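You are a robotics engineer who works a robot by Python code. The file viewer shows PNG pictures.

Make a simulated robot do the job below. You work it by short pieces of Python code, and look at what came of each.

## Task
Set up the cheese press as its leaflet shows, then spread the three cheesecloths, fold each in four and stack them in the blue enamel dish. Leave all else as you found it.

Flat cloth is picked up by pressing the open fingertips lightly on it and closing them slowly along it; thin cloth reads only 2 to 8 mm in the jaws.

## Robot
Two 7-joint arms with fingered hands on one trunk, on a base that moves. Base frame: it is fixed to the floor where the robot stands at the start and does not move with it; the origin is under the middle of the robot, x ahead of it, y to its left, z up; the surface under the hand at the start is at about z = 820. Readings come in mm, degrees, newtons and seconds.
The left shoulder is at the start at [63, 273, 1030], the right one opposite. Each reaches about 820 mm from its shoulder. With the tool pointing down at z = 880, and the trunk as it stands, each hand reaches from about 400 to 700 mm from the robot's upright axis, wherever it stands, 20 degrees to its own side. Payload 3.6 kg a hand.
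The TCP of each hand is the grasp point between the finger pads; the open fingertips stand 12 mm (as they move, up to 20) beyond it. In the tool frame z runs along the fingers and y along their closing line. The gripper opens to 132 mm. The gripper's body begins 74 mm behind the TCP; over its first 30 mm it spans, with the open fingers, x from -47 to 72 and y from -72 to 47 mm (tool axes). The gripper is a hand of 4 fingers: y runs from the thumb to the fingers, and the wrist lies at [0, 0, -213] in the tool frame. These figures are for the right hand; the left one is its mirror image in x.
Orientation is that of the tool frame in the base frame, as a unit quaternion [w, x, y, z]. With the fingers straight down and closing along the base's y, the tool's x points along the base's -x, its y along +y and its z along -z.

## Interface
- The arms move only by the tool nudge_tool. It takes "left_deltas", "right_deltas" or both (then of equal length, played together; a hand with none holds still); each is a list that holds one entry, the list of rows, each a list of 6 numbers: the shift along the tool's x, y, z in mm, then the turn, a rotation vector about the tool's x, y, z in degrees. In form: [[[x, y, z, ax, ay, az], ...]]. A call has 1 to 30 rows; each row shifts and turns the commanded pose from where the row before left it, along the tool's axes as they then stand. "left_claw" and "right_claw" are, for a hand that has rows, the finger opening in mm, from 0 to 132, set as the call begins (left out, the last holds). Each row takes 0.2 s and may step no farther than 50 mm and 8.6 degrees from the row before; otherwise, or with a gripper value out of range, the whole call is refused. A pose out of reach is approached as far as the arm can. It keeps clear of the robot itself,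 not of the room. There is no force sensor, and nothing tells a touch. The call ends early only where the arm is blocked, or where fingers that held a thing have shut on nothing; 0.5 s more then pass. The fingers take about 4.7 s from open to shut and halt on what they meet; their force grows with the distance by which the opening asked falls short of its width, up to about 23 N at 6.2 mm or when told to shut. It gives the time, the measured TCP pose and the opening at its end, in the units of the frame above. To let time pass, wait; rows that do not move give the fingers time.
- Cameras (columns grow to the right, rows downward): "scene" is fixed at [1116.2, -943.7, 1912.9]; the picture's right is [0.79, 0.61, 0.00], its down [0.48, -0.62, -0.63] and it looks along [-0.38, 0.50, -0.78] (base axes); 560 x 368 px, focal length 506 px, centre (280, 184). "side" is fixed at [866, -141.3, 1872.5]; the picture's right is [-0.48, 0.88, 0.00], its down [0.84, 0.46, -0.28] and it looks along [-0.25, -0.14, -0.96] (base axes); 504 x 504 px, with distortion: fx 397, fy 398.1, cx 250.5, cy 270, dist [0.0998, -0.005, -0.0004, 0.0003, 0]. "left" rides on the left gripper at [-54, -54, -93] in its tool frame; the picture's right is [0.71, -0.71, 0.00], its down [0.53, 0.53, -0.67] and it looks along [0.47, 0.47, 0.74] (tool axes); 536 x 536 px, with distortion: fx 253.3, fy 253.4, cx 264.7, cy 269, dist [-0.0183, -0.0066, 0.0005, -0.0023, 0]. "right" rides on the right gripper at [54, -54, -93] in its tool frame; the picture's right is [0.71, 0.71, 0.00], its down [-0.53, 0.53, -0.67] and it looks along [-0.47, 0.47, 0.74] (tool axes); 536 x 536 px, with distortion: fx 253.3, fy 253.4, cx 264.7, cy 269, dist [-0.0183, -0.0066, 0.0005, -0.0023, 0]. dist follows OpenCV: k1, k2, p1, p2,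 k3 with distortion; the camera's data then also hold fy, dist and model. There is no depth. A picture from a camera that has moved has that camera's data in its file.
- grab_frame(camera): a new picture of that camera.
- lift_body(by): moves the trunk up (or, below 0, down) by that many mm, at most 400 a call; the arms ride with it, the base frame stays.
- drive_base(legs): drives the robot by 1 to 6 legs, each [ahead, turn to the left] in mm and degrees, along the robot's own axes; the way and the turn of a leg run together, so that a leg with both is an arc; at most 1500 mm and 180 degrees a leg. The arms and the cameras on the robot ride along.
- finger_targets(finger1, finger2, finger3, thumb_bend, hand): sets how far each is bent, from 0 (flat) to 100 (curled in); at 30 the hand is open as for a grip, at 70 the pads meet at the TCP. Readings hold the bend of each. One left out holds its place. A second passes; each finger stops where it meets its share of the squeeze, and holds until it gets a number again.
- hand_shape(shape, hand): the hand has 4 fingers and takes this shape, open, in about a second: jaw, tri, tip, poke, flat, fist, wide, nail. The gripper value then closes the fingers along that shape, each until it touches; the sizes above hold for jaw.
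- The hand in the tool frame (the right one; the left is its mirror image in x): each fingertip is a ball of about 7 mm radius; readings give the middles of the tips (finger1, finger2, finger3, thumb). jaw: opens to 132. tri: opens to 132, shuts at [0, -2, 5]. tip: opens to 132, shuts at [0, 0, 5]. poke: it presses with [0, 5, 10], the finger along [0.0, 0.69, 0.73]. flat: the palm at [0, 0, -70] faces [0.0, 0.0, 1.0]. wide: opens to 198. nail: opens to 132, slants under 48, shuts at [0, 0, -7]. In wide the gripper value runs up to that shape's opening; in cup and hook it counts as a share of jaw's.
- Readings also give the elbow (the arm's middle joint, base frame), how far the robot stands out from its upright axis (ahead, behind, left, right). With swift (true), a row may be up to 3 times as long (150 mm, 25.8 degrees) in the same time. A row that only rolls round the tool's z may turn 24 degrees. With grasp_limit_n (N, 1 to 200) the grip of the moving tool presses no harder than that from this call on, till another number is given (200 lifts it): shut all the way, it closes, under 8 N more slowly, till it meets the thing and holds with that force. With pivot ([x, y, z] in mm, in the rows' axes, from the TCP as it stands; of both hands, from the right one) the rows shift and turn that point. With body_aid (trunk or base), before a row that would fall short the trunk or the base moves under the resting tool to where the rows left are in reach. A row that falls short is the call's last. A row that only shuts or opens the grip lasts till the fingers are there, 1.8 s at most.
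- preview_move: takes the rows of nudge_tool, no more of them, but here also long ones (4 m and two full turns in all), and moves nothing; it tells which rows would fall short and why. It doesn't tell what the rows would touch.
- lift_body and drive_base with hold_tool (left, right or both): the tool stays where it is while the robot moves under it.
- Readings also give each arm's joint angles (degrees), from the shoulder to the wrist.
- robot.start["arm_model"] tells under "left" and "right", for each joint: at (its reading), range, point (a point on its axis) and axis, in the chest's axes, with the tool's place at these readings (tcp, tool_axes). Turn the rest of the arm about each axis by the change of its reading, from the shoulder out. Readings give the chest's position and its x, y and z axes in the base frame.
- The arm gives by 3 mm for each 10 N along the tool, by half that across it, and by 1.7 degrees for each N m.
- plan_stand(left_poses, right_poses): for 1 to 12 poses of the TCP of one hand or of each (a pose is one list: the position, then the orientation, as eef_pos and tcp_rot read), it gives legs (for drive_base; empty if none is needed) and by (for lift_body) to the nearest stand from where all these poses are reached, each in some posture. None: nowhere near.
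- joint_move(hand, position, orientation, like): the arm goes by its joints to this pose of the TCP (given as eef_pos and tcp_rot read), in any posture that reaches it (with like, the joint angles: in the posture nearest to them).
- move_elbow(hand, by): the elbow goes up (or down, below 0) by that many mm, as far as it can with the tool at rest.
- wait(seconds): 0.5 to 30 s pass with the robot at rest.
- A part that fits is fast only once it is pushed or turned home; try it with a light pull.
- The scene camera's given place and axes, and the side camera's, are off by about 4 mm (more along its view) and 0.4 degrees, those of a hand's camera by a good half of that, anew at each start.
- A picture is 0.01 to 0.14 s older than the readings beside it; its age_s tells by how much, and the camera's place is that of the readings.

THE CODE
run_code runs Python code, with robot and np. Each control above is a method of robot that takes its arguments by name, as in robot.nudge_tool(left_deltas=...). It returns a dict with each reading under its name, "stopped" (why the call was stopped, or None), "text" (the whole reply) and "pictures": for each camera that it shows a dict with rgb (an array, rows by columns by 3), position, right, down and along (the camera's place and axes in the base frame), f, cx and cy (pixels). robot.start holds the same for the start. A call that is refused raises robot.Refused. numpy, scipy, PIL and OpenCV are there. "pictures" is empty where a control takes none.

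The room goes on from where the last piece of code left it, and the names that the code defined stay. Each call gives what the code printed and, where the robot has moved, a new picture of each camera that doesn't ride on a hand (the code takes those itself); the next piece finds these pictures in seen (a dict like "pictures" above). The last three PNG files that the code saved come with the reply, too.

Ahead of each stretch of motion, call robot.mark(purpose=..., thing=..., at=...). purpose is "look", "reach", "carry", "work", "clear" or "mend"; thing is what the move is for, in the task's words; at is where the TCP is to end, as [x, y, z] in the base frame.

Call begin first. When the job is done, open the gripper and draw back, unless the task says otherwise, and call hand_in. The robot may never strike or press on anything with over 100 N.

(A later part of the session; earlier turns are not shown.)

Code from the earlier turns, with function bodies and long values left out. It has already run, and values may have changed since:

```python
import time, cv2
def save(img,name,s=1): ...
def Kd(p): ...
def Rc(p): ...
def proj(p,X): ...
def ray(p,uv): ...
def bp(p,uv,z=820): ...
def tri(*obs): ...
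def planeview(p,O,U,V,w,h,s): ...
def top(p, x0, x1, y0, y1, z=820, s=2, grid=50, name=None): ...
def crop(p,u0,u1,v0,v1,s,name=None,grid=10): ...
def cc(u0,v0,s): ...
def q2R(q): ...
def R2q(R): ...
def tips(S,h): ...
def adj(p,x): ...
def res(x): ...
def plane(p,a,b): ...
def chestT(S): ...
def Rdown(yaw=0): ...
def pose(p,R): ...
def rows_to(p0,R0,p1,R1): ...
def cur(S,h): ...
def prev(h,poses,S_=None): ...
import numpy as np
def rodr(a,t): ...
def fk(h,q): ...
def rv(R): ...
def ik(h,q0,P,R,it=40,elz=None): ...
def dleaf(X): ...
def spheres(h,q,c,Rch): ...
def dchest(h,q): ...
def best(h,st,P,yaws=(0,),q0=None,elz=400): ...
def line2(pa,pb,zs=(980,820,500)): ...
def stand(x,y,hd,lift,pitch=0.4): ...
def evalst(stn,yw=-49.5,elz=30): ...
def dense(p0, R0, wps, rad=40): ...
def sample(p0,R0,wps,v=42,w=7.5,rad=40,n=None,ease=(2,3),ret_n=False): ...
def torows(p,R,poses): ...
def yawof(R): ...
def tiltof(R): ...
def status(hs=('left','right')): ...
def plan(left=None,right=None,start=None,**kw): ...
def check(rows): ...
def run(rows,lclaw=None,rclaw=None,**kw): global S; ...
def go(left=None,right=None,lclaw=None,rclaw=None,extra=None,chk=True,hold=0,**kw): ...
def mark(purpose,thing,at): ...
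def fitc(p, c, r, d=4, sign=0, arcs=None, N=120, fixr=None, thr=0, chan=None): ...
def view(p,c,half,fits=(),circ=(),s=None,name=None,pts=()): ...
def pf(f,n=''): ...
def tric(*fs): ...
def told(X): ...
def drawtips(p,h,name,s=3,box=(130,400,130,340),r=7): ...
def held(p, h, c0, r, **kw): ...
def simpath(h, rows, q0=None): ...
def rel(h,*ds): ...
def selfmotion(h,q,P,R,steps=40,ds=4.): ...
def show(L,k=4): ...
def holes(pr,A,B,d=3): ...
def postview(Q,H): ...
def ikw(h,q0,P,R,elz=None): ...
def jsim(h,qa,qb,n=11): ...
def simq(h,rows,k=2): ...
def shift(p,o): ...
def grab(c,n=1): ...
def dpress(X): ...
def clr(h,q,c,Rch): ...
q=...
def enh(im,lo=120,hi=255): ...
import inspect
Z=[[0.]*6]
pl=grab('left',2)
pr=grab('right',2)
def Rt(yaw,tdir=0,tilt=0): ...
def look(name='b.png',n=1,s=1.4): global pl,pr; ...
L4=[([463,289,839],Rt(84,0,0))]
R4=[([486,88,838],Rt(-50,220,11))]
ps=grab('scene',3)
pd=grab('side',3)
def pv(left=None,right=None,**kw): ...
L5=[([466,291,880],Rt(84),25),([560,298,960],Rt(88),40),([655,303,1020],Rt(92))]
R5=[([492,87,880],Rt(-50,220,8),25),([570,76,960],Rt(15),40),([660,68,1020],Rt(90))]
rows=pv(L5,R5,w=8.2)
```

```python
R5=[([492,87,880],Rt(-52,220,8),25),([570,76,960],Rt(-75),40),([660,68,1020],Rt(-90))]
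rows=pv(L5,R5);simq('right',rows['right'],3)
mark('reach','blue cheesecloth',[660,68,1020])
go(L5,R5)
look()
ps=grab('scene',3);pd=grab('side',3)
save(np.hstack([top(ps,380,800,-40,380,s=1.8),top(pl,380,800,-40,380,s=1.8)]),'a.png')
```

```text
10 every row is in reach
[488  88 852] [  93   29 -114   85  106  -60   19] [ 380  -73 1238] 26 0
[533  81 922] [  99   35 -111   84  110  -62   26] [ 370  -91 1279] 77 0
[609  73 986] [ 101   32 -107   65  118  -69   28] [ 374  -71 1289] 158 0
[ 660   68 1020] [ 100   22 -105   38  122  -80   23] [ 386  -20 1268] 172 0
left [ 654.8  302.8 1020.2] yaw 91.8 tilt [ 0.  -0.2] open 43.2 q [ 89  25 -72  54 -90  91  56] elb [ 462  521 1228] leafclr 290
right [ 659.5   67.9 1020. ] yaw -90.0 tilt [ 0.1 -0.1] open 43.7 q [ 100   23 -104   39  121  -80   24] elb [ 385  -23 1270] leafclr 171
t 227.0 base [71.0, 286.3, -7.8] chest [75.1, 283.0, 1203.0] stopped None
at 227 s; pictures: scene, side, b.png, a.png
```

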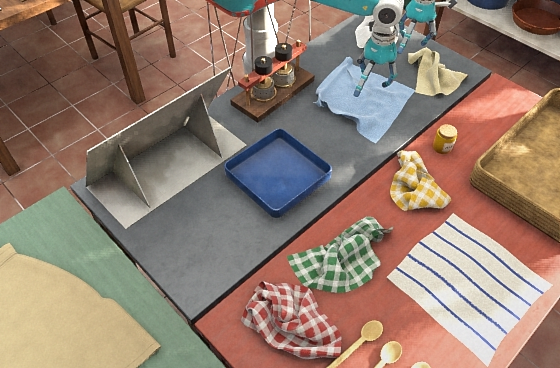

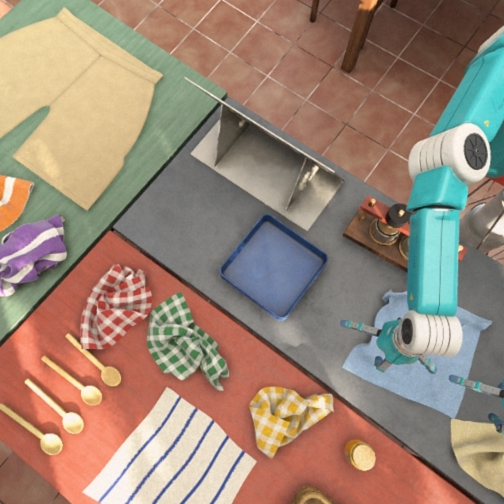

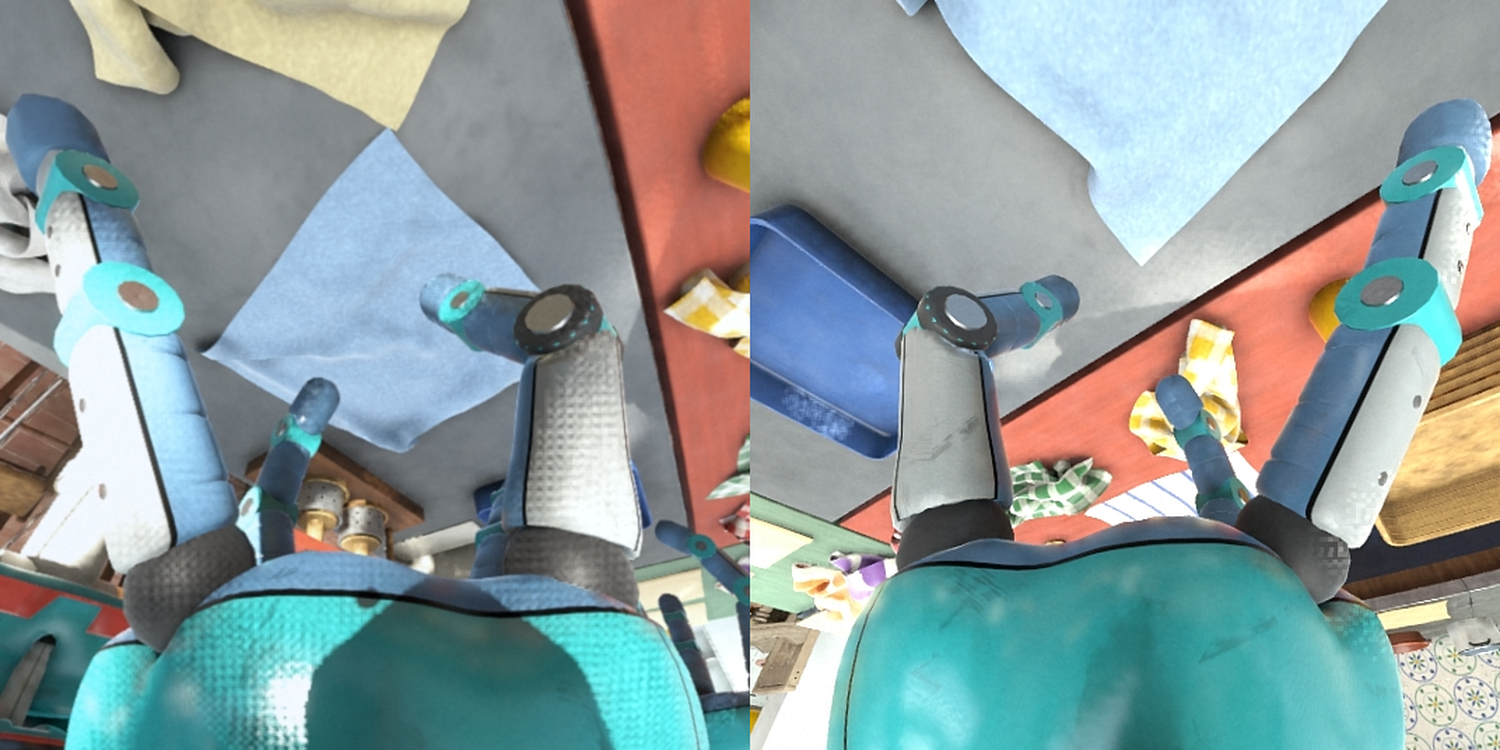

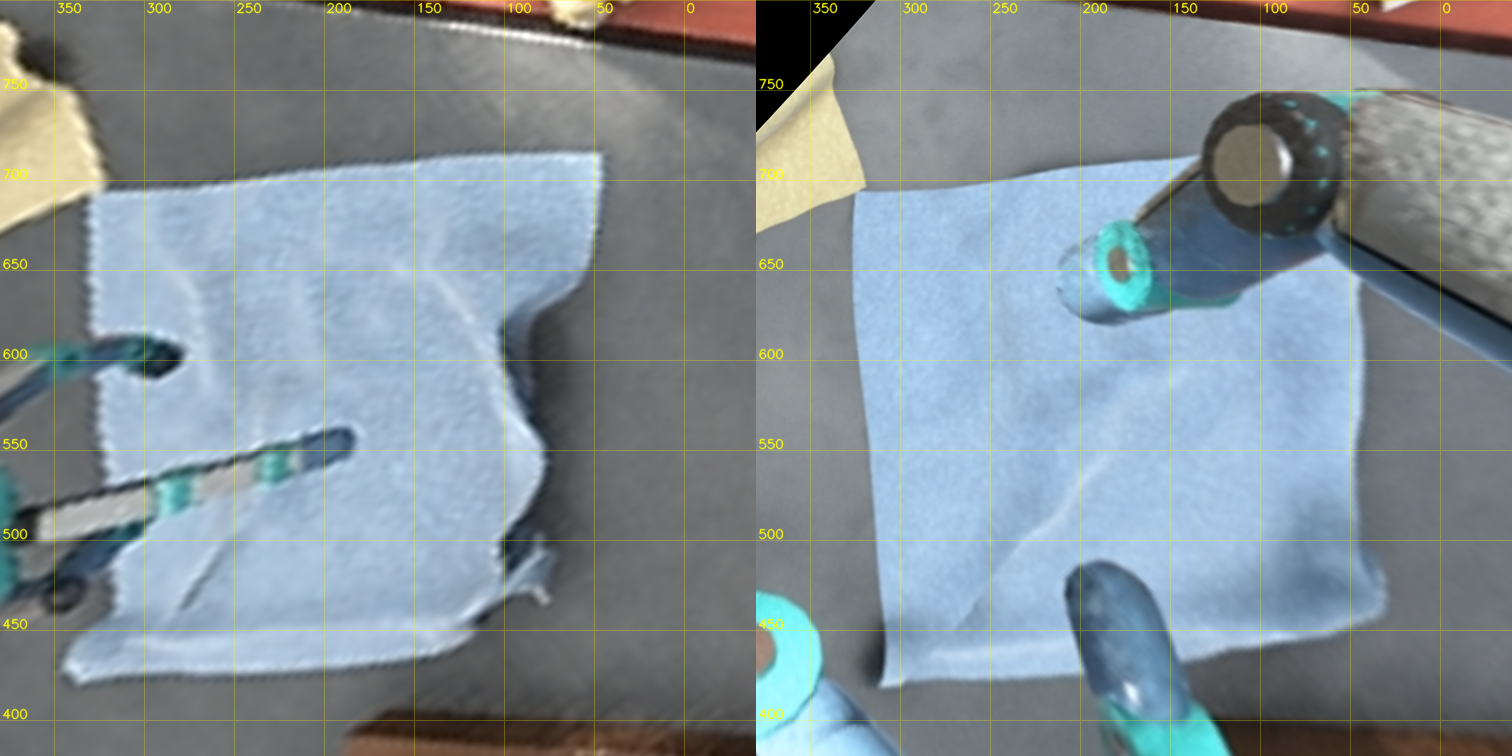

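```python
mark('reach','blue cheesecloth',[660,68,865])
S=robot.lift_body(by=-155);status();print(S['chest axes'])
look()
save(np.hstack([top(pl,600,760,230,390,z=822,s=4.5,grid=20),top(pr,620,780,-10,150,z=822,s=4.5,grid=20)]),'a.png')
```

```text
left [654.6 302.2 866.4] yaw 91.8 tilt [ 0.2 -0.2] open 43.2 q [ 94  29 -74  61 -87  90  60] elb [ 478  534 1080] leafclr 258
right [659.6  67.7 866. ] yaw -90.3 tilt [ 0.2 -0.4] open 43.7 q [ 87  24 -55  48  74 -99  31] elb [ 399  -54 1044] leafclr -5
t 229.5 base [71.0, 286.3, -7.8] chest [88.2, 281.3, 1046.9] stopped None
[[0.9879, -0.1333, -0.0796], [0.1338, 0.991, 0.0], [0.0789, -0.0106, 0.9968]]
at 230 s; pictures: scene, side, b.png, a.png
```

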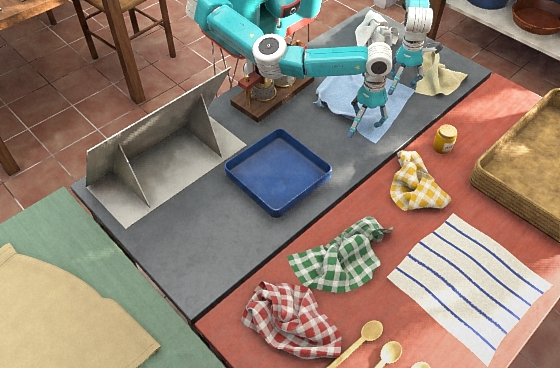

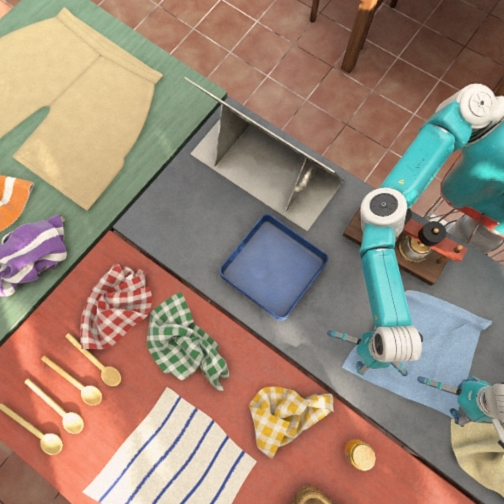

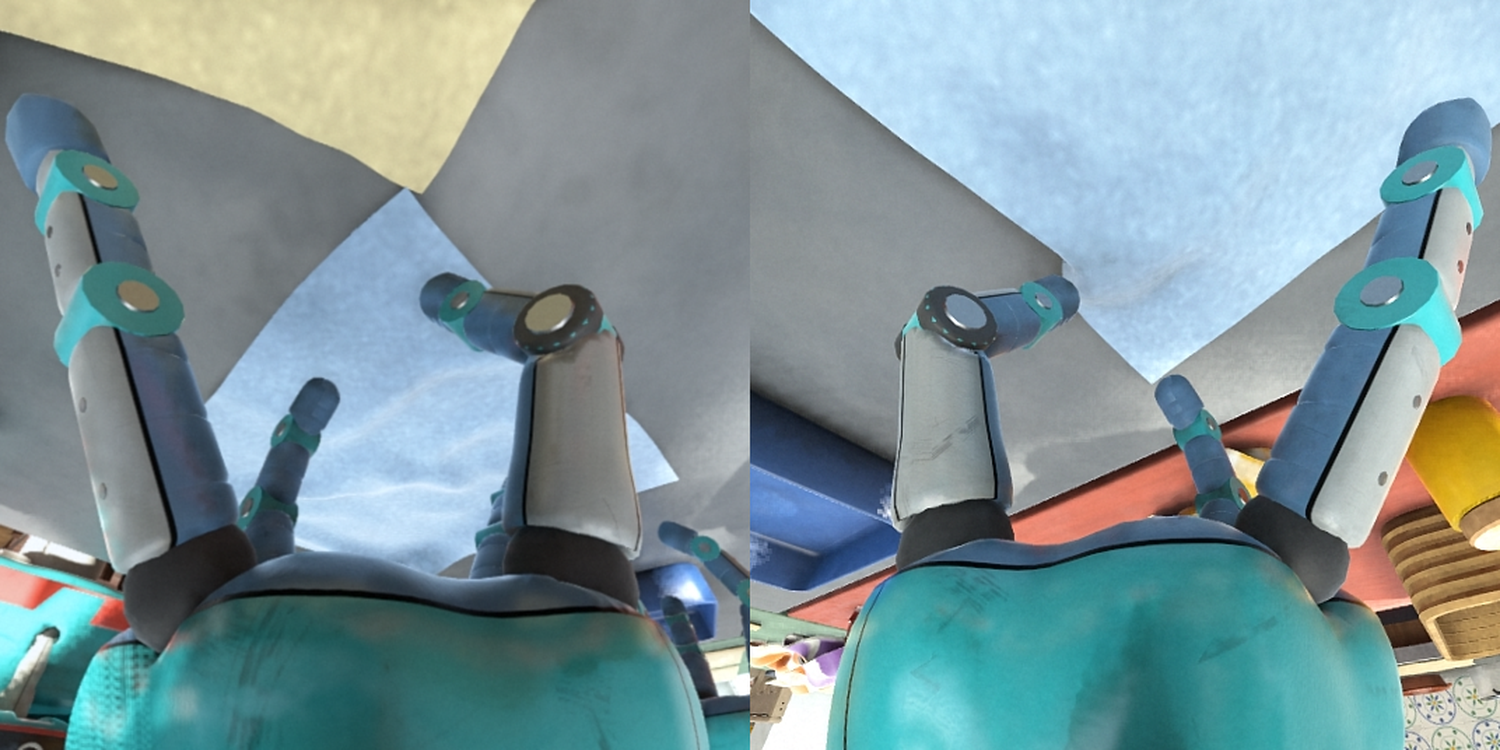

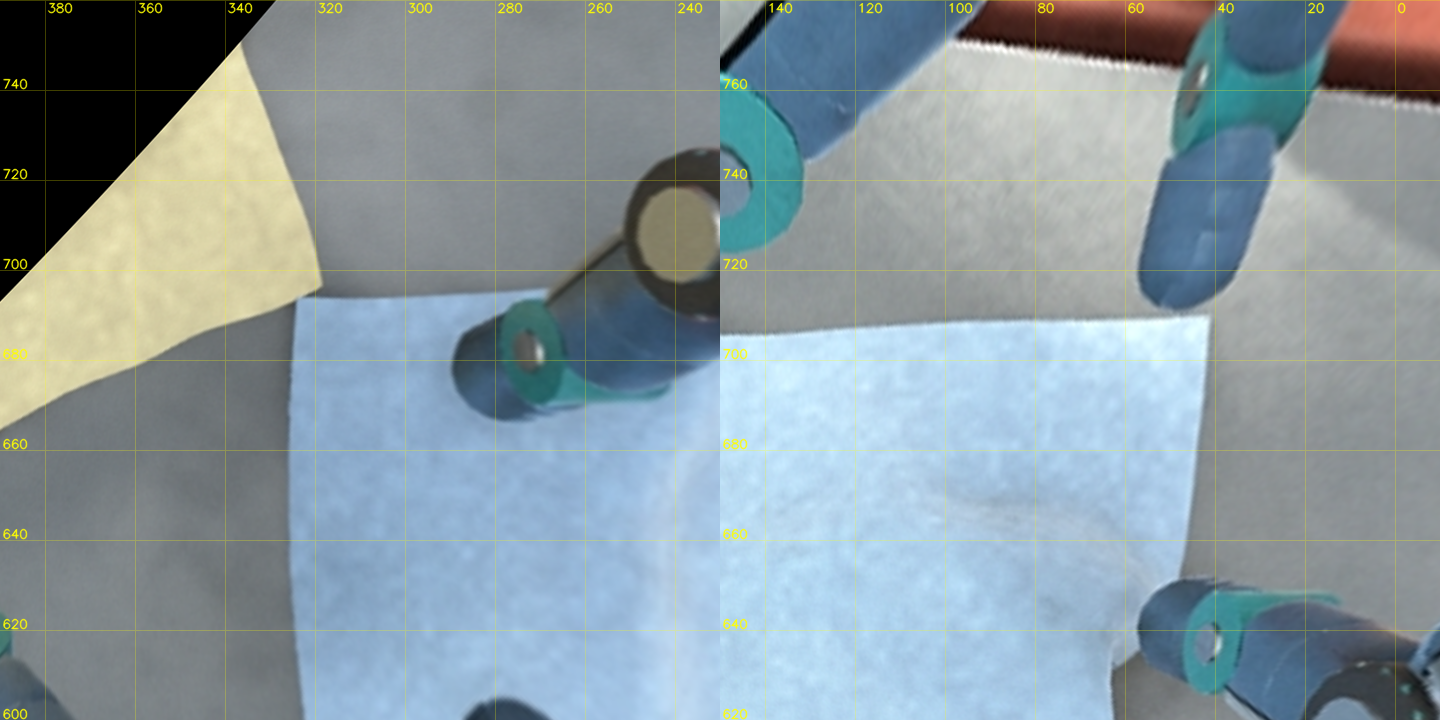

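```python
ps2=grab('scene',3);pd2=grab('side',3)
save(np.hstack([crop(ps,210,330,20,130,6,grid=0),crop(ps2,210,330,20,130,6,grid=0)]),'a.png')
save(np.hstack([crop(pd,330,480,170,300,5,grid=0),crop(pd2,330,480,170,300,5,grid=0)]),'c.png')
```

```text
at 230 s; pictures: a.png, c.png
```

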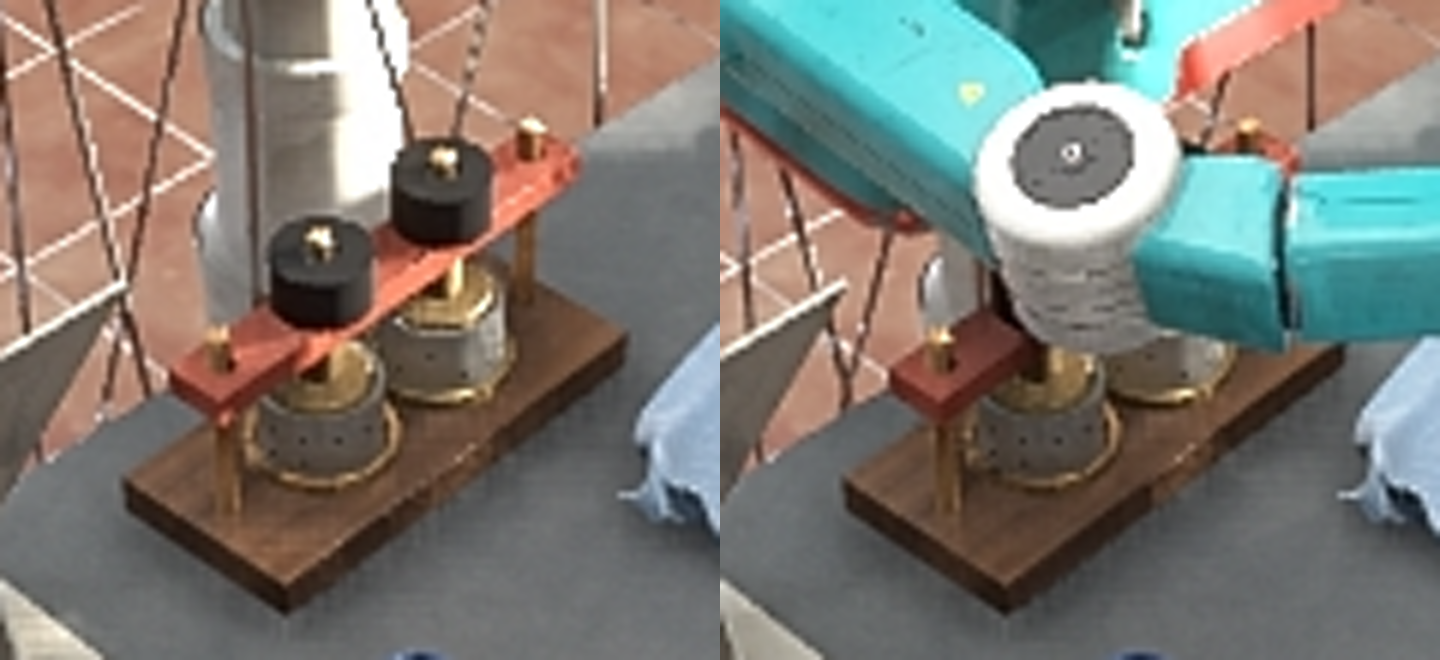

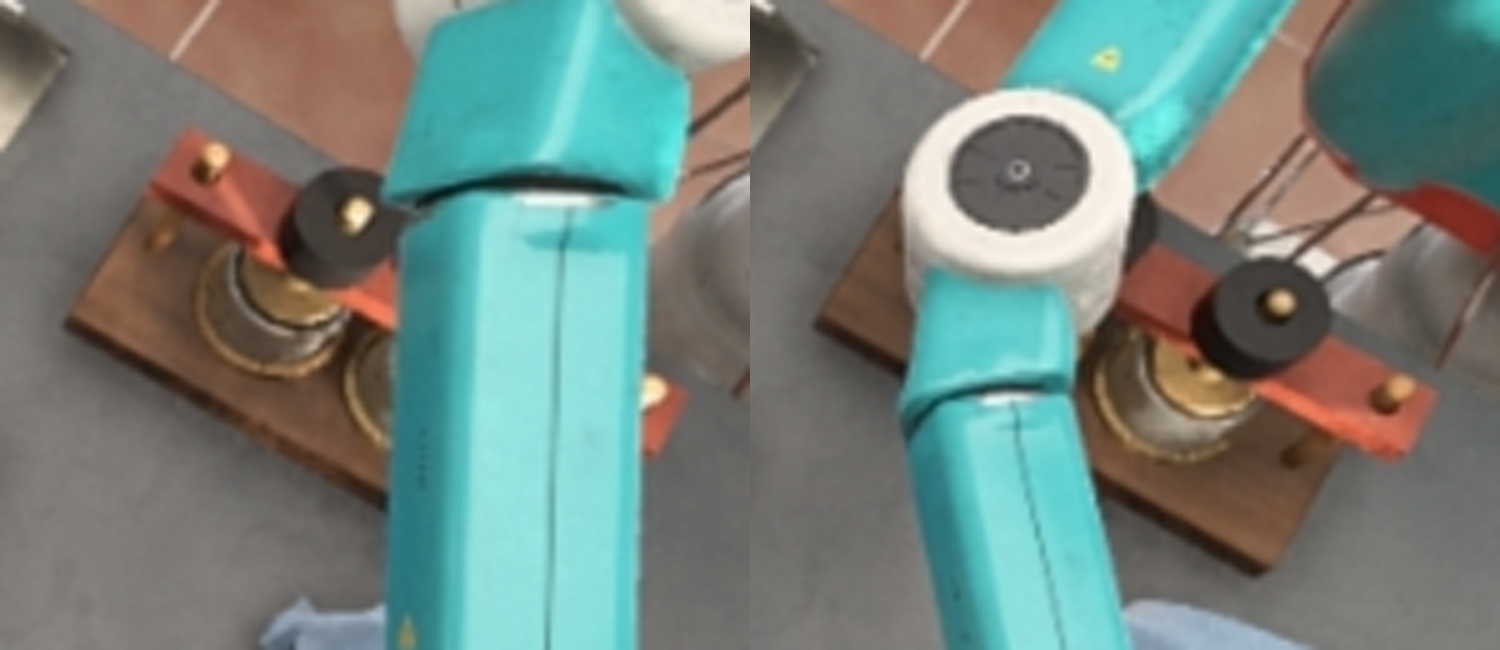

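```python
def reg(a,b,u0,u1,v0,v1):
    A=cv2.cvtColor(a['rgb'][v0:v1,u0:u1],cv2.COLOR_RGB2GRAY).astype(np.float32);B=cv2.cvtColor(b['rgb'][v0:v1,u0:u1],cv2.COLOR_RGB2GRAY).astype(np.float32)
    w=np.eye(2,3,dtype=np.float32);cc,w=cv2.findTransformECC(A,B,w,cv2.MOTION_TRANSLATION,(3,100,1e-6),None,1);return np.round(w[:,2],2),round(cc,3)
print('board scene',reg(ps,ps2,226,270,100,126),'board side',reg(pd,pd2,338,356,222,244),'dish',reg(ps,ps2,220,335,125,220),reg(pd,pd2,215,330,210,322))
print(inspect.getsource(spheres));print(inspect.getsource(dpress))
q=np.array(S['right_joint angles'])
show(selfmotion('right',q,cur(S,'right')[0],Rt(-90)),3)
print();show(selfmotion('right',q,[679,66,832],Rt(-90)),3)
```

```text
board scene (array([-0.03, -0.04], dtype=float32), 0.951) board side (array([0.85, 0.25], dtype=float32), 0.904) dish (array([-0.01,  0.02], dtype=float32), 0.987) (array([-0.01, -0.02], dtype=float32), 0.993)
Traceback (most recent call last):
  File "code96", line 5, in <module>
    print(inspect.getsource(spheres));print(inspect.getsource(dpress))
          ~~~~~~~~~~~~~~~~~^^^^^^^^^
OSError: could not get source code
at 230 s; pictures: none, as the robot has not moved
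```

```python
q=np.array(S['right_joint angles'])
show(selfmotion('right',q,cur(S,'right')[0],Rt(-90)),3)
print();show(selfmotion('right',q,[679,66,832],Rt(-90)),3)
c,Rch=chestT(S);X,r=spheres('right',q,c,Rch);print(np.c_[np.round(X),r,np.round(dpress(X)-r)])
```

```text
[ 117   19 -142   47  160  -67   15] [ 390    8 1165] 96
[ 115   21 -135   48  151  -69   18] [ 391   -4 1160] 93
[ 113   24 -127   48  143  -70   21] [ 393  -16 1153] 89
[ 111   25 -120   48  135  -73   24] [ 394  -26 1145] 83
[ 108   27 -112   48  127  -75   26] [ 395  -36 1135] 77
[ 105   28 -104   48  120  -78   28] [ 396  -44 1124] 70
[102  28 -96  48 112 -81  30] [ 397  -50 1112] 61
[ 99  28 -88  48 105 -85  31] [ 398  -55 1099] 48
[ 96  28 -80  48  97 -88  31] [ 399  -57 1085] 35
[ 93  27 -71  48  90 -92  32] [ 399  -58 1071] 21
[ 90  26 -63  48  82 -95  31] [ 399  -57 1057] 7
[ 87  24 -55  48  75 -99  31] [ 399  -53 1043] -6
[  85   22  -47   48   67 -102   29] [ 399  -48 1030] -18
[  83   20  -40   47   59 -105   28] [ 398  -41 1018] -28
[  81   17  -32   47   51 -108   26] [ 398  -33 1008] -38
[  79   14  -25   47   43 -110   23] [397 -23 999] -45
[  78   11  -17   47   35 -112   20] [396 -13 991] -50
[  78   11  -17   47   35 -112   20] [396 -13 991] -50

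[ 109   14 -143   33  161  -71   12] [ 401   18 1112] 61
[ 108   16 -135   33  152  -72   14] [ 402   11 1109] 58
[ 106   17 -127   33  144  -73   16] [ 403    3 1104] 54
[ 104   19 -119   33  135  -75   18] [ 403   -3 1099] 49
[ 102   20 -111   34  127  -77   20] [ 404   -9 1093] 43
[ 100   20 -103   34  119  -79   21] [ 404  -14 1086] 36
[ 98  21 -95  34 111 -81  22] [ 404  -18 1078] 29
[ 96  21 -87  34 103 -84  23] [ 404  -21 1069] 21
[ 93  20 -79  34  95 -86  24] [ 404  -23 1060] 12
[ 91  20 -70  34  87 -89  24] [ 404  -23 1051] 4
[ 89  19 -62  33  79 -92  23] [ 403  -22 1043] -5
[ 87  18 -54  33  70 -94  23] [ 403  -19 1034] -12
[ 85  16 -46  33  62 -96  22] [ 402  -16 1026] -20
[ 84  14 -38  33  54 -99  20] [ 401  -11 1019] -26
[  83   12  -30   33   46 -100   19] [ 400   -5 1013] -32
[  82   10  -22   33   38 -102   17] [ 399    1 1007] -37
[  81    8  -14   33   29 -103   15] [ 399    8 1003] -41
[  81    6   -6   33   21 -104   12] [ 398   15 1000] -44
[  81    4    2   33   12 -105   10] [397  23 997] -46
[  81    2   10   33    4 -105    7] [396  31 996] -47
[  82   -1   18   33   -5 -105    5] [395  39 996] -48
[  82   -3   25   33  -13 -105    3] [394  47 997] -48
[  83   -5   34   33  -21 -104    0] [ 393   55 1000] -47
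[  85   -6   42   33  -29 -103   -2] [ 393   62 1003] -45
[  86   -8   50   33  -37 -102   -4] [ 392   69 1007] -41
[  86   -8   50   33  -37 -102   -4] [ 392   69 1007] -41
[[ 9.100e+01  1.000e+00  1.063e+03  5.800e+01  1.720e+02]
 [ 1.530e+02 -1.000e+01  1.059e+03  5.800e+01  1.150e+02]
 [ 2.140e+02 -2.100e+01  1.056e+03  5.800e+01  6.100e+01]
 [ 2.760e+02 -3.200e+01  1.052e+03  5.800e+01  2.100e+01]
 [ 3.370e+02 -4.300e+01  1.048e+03  5.800e+01  1.200e+01]
 [ 3.990e+02 -5.400e+01  1.044e+03  5.800e+01  1.200e+01]
 [ 3.990e+02 -5.400e+01  1.044e+03  7.500e+01 -5.000e+00]
 [ 4.250e+02 -4.200e+01  1.047e+03  5.000e+01  3.600e+01]
 [ 4.580e+02 -2.600e+01  1.052e+03  5.000e+01  6.100e+01]
 [ 4.920e+02 -1.000e+01  1.057e+03  5.000e+01  9.100e+01]
 [ 5.250e+02  6.000e+00  1.062e+03  5.000e+01  1.220e+02]
 [ 5.580e+02  2.200e+01  1.066e+03  5.000e+01  1.530e+02]
 [ 5.910e+02  3.800e+01  1.071e+03  5.000e+01  1.860e+02]
 [ 6.250e+02  5.400e+01  1.076e+03  5.000e+01  2.180e+02]
 [ 6.580e+02  7.000e+01  1.081e+03  5.000e+01  2.510e+02]
 [ 6.580e+02  7.000e+01  1.081e+03  6.000e+01  2.410e+02]
 [ 6.580e+02  6.900e+01  1.028e+03  4.200e+01  2.460e+02]
 [ 6.580e+02  6.900e+01  9.930e+02  5.000e+01  2.340e+02]
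 [ 6.580e+02  6.900e+01  9.680e+02  5.000e+01  2.330e+02]
 [ 6.050e+02  1.230e+02  9.670e+02  2.500e+01  2.050e+02]]
at 230 s; pictures: none, as the robot has not moved
```

```python
mark('reach','blue cheesecloth',[680,65,832])
S=robot.move_elbow(hand='right',by=110);status(['right'])
L6=[([664,299,848],Rt(91),8),([664,299,831.5],Rt(91))]
R6=[([679.5,65,848],Rt(-90),8),([679.5,65,831],Rt(-90))]
rows=pv(L6,R6,n=5);simq('right',rows['right'],1)
```

```text
right [660.   68.2 864.7] yaw -90.2 tilt [ 0.2 -0.2] open 43.7 q [ 111   25 -120   49  135  -72   24] elb [ 393  -26 1148] leafclr 85
t 231.6 base [71.0, 286.3, -7.8] chest [88.3, 281.2, 1047.1] stopped None
5 every row is in reach
[664  67 861] [ 110   24 -120   45  135  -73   23] [ 396  -22 1138] 79 0
[673  66 854] [ 107   22 -119   39  135  -75   20] [ 400  -13 1122] 69 0
[679  65 843] [ 105   19 -119   34  136  -76   18] [ 403   -4 1106] 56 0
[679  65 835] [ 104   19 -119   33  135  -75   18] [ 403   -3 1101] 51 0
[679  65 831] [ 104   19 -119   33  135  -75   18] [ 403   -3 1098] 48 0
at 232 s; pictures: scene, side
```

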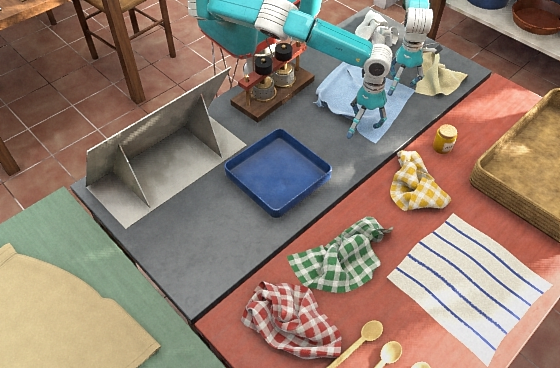

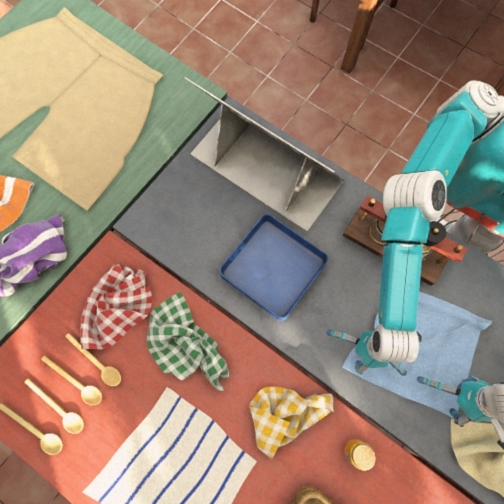

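```python
go(L6,R6,n=5)
look()
print(tips(S,'left'),tips(S,'right'))
```

```text
left [663.6 299.6 834.3] yaw 91.3 tilt [ 0.1 -0.2] open 43.5 q [ 92  26 -76  56 -88  87  57] elb [ 477  522 1062] leafclr 262
right [678.6  64.8 832.9] yaw -89.8 tilt [ 0.1 -0.1] open 43.8 q [ 104   19 -118   35  134  -75   19] elb [ 402   -7 1102] leafclr 52
t 232.9 base [71.0, 286.3, -7.8] chest [87.4, 281.4, 1047.3] stopped None
[[661.11043046 391.59023315 839.50759528]
 [636.12116738 298.65659827 829.26375627]
 [665.99241062 206.75846288 841.09598092]
 [692.61219296 299.73233416 828.64180707]] [[678.61619794 159.91520375 843.26570084]
 [707.10623336  65.27316278 827.63969807]
 [678.65646208 -30.78624609 842.835108  ]
 [650.00807401  64.51172281 827.65989841]]
at 233 s; pictures: scene, side, b.png
```

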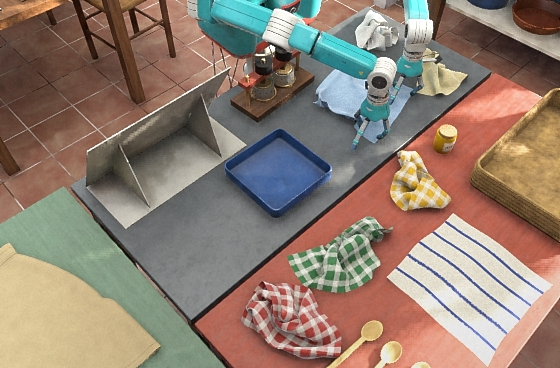

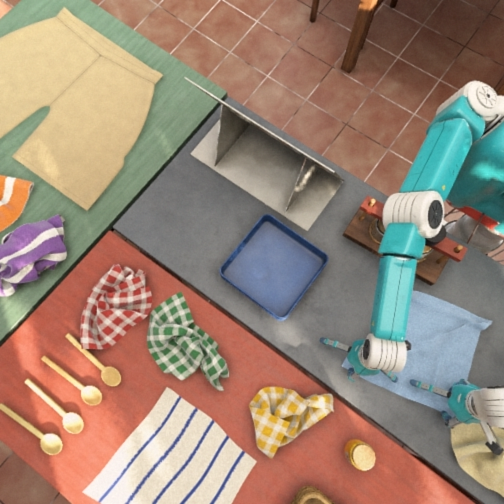

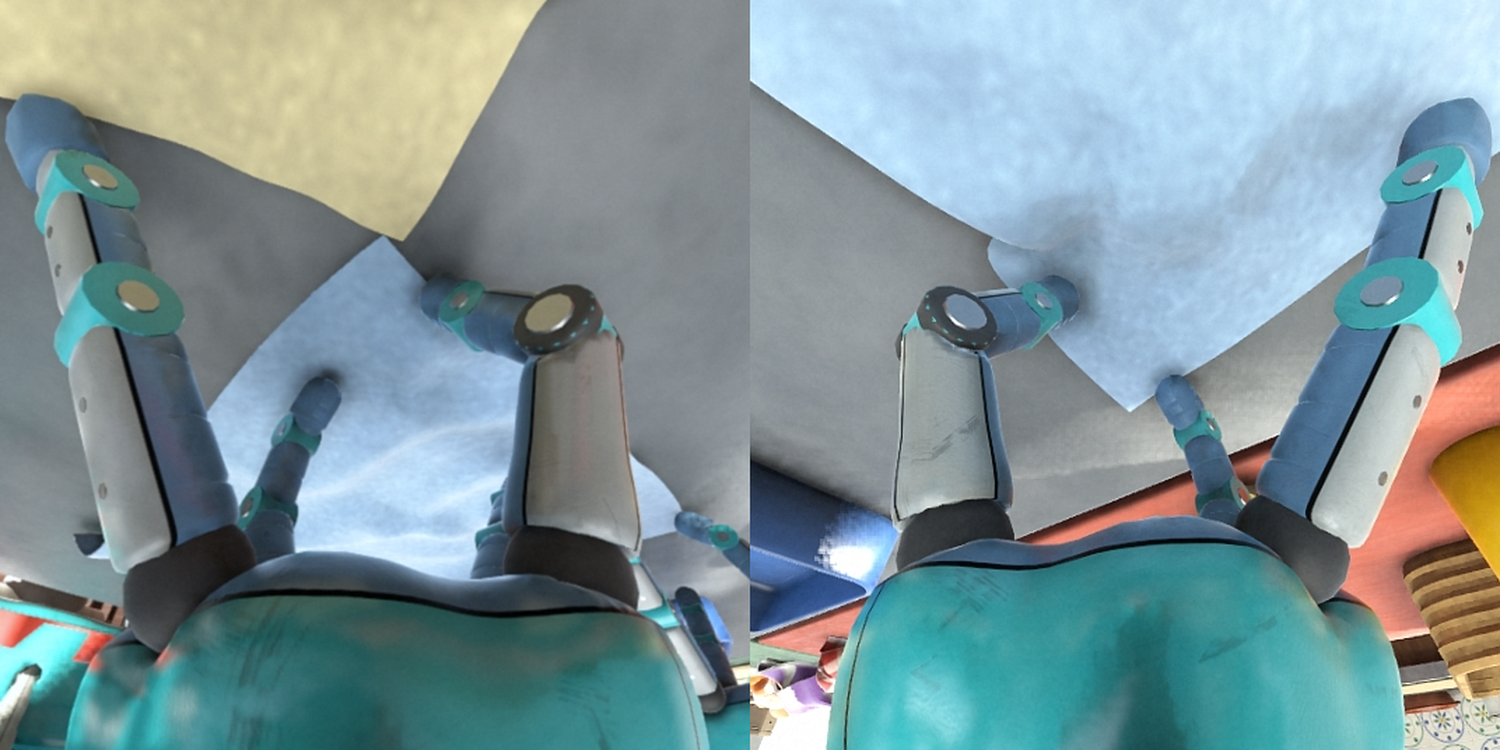

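```python
S=robot.nudge_tool(left_deltas=[Z],right_deltas=[Z],left_claw=0.,right_claw=0.,grasp_limit_n=14);status()
look()
ps=grab('scene',3);pd=grab('side',3)
save(np.hstack([top(ps,380,800,-40,380,s=1.8),top(pd,380,800,-40,380,s=1.8)]),'a.png')
```

```text
left [663.2 299.6 835.2] yaw 90.8 tilt [-0.2 -0. ] open 0.0 q [ 92  26 -76  56 -88  87  56] elb [ 477  520 1062] leafclr 262
right [678.9  64.5 835.7] yaw -89.9 tilt [ 0.3 -0.2] open 0.0 q [ 104   19 -118   34  134  -75   19] elb [ 402   -6 1103] leafclr 53
t 235.6 base [71.0, 286.3, -7.8] chest [86.9, 281.5, 1047.0] stopped None
at 236 s; pictures: scene, side, b.png, a.png
```

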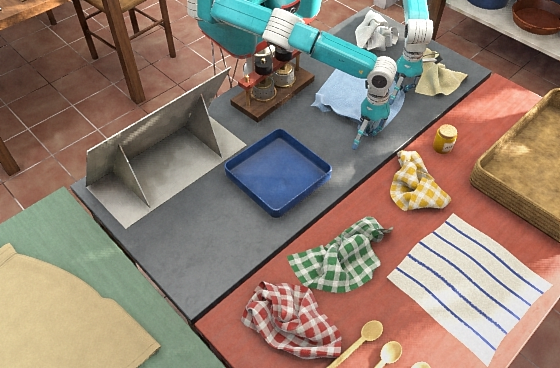

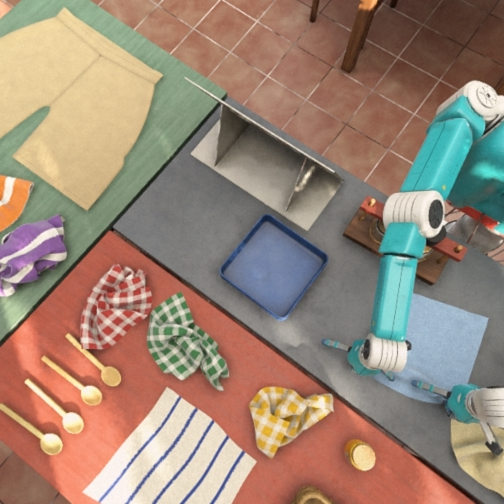

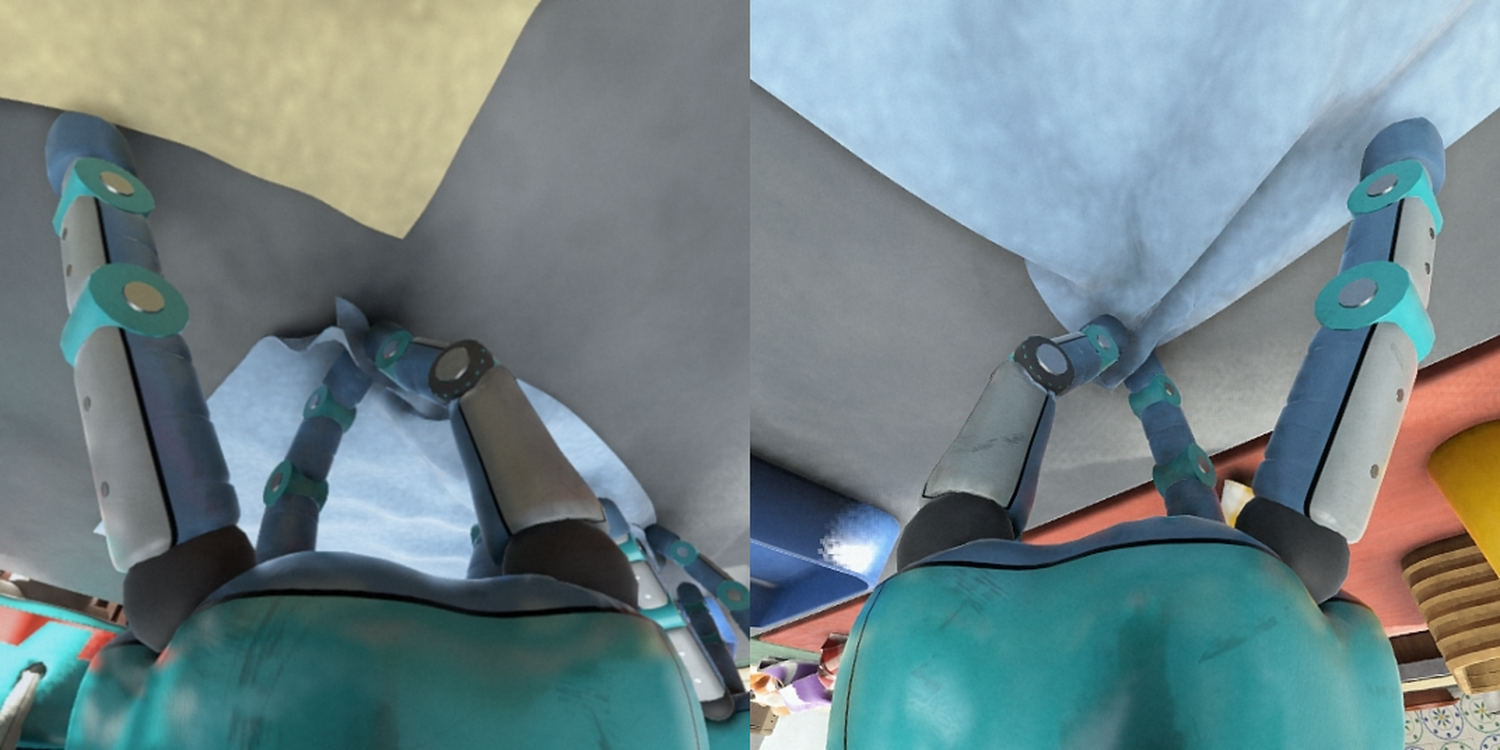

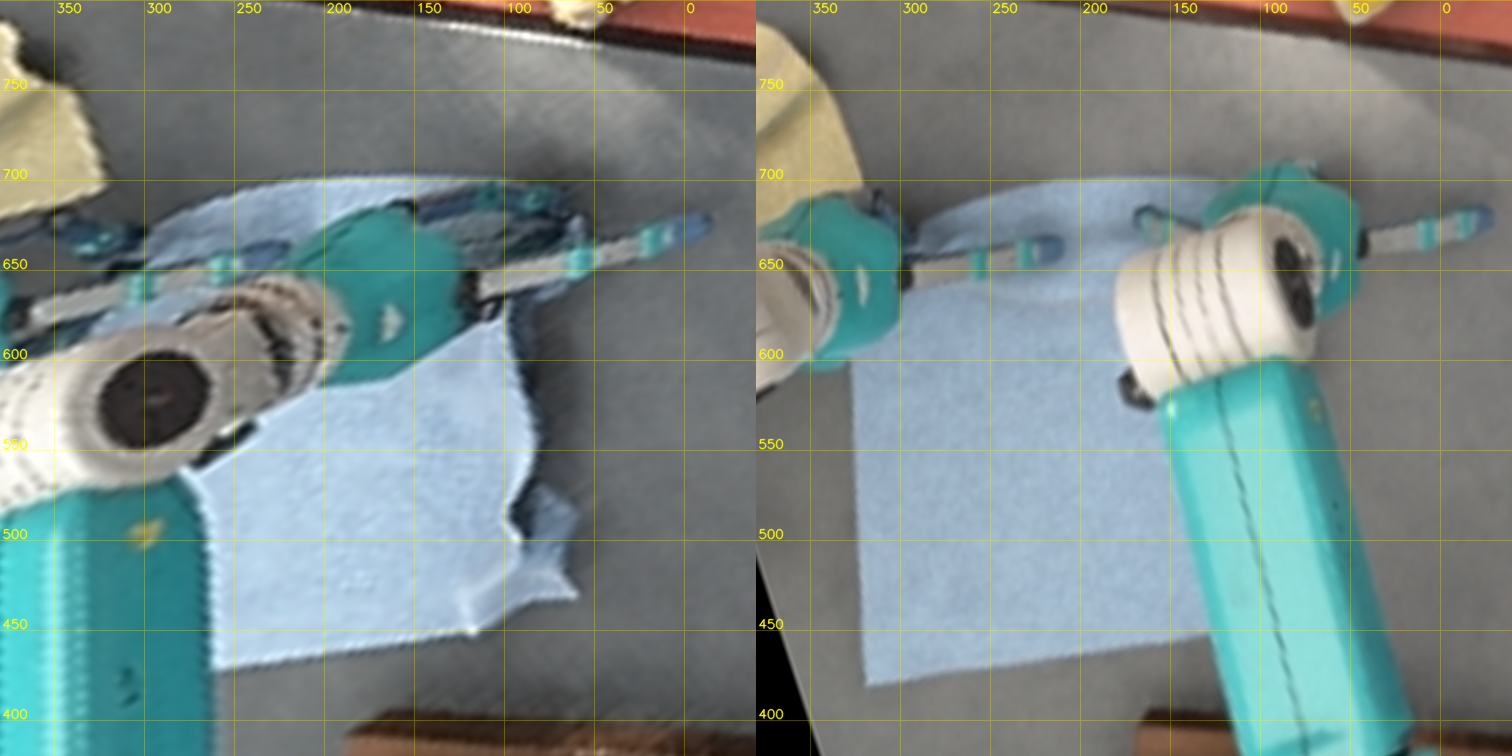

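```python
psn=grab('scene',12)
crop(psn,305,385,70,135,14,'a.png',grid=5);
crop(ps2,305,385,70,135,14,'c.png',grid=5);
crop(pr,0,400,0,320,3,'b.png',grid=20);
```

```text
at 236 s; pictures: a.png, c.png, b.png
```

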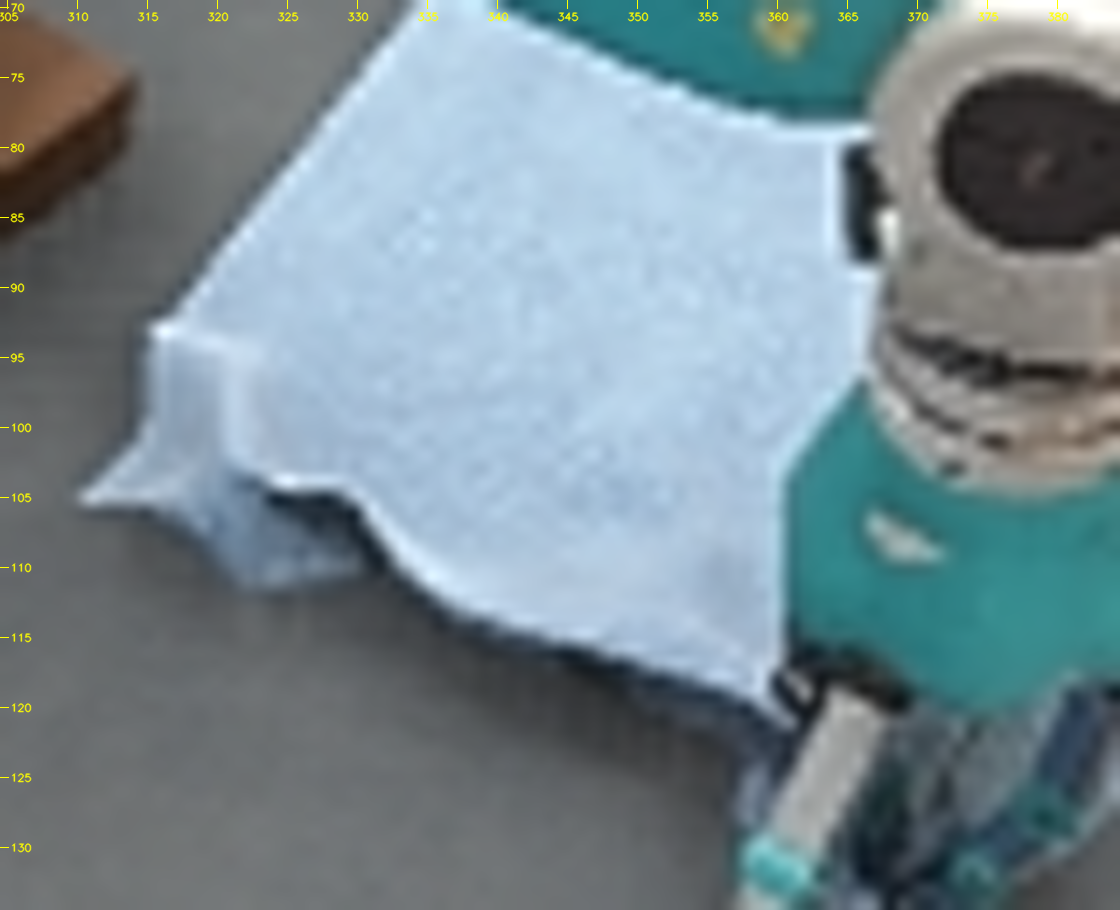

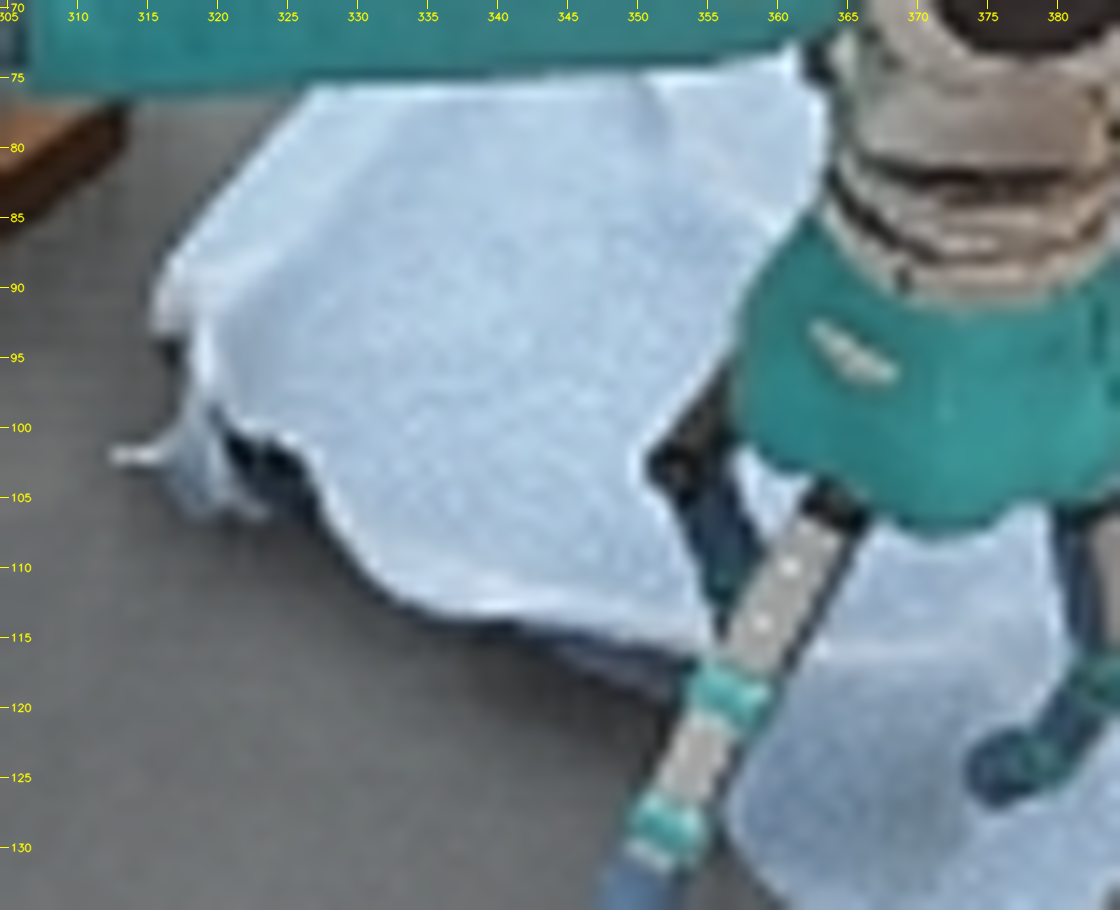

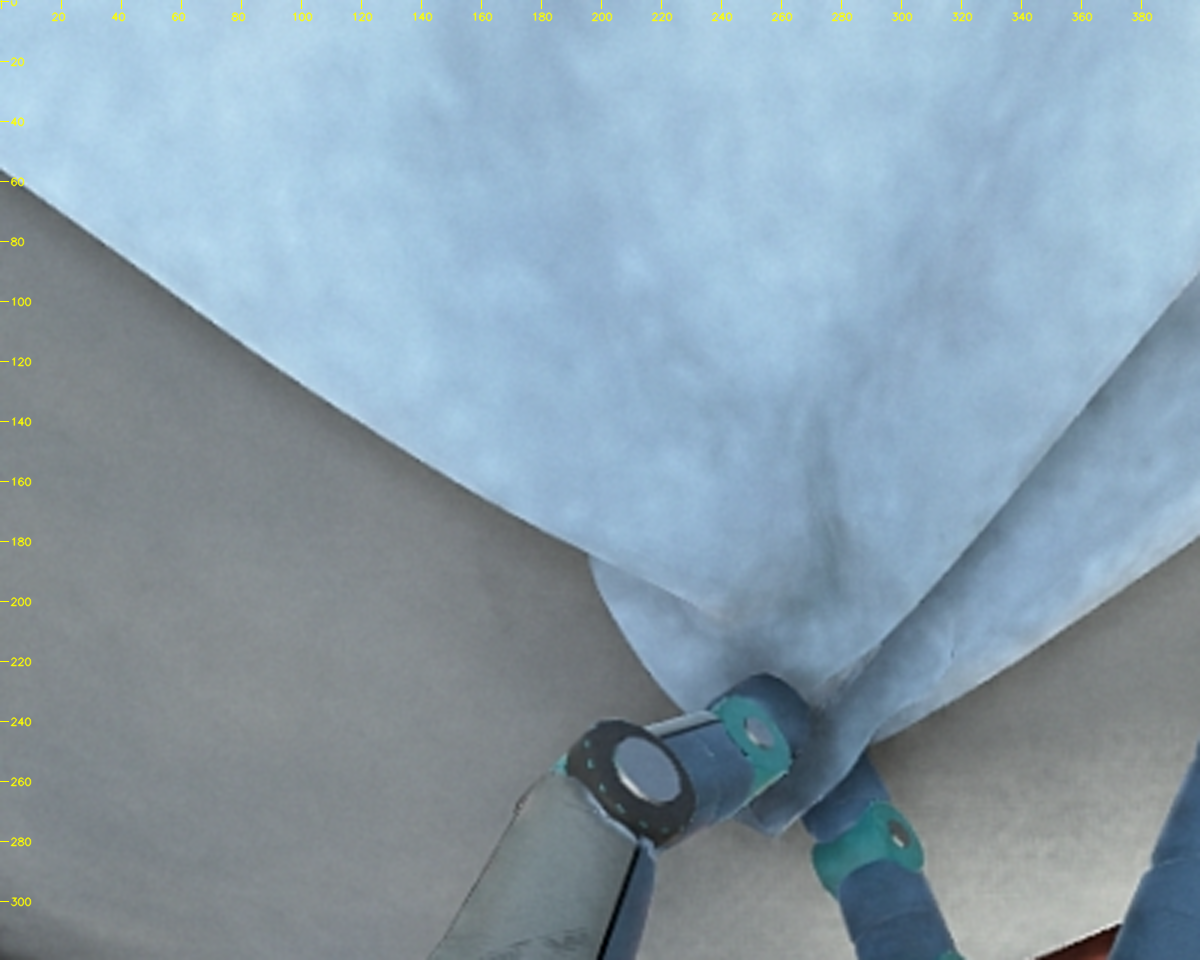

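```python
L7=[([650,299,872],Rt(91),25),([590,297,935],Rt(92,0,5),40),([520,294,978],Rt(94,0,10))]
R7=[([665,64,872],Rt(-89),25),([608,62,935],Rt(-88,0,5),40),([542,59,978],Rt(-86,0,10))]
rows=pv(L7,R7,v=22);simq('right',rows['right'],2)
```

```text
12 every row is in reach
[676  64 843] [ 105   20 -118   36  134  -75   19] [ 401   -9 1109] 59 0
[660  64 876] [ 111   26 -118   47  134  -74   22] [ 392  -29 1147] 85 0
[633  63 907] [ 118   34 -119   64  132  -68   29] [ 371  -57 1195] 95 0
[604  62 935] [ 124   40 -120   77  131  -64   34] [ 346  -78 1233] 111 0
[571  60 959] [ 131   46 -122   90  128  -61   39] [ 317  -96 1264] 120 0
[547  59 975] [ 135   50 -123   97  127  -59   42] [ 295 -107 1282] 106 0
[542  59 978] [ 136   50 -123   98  126  -59   42] [ 291 -109 1285] 103 0
at 236 s; pictures: scene, side
```

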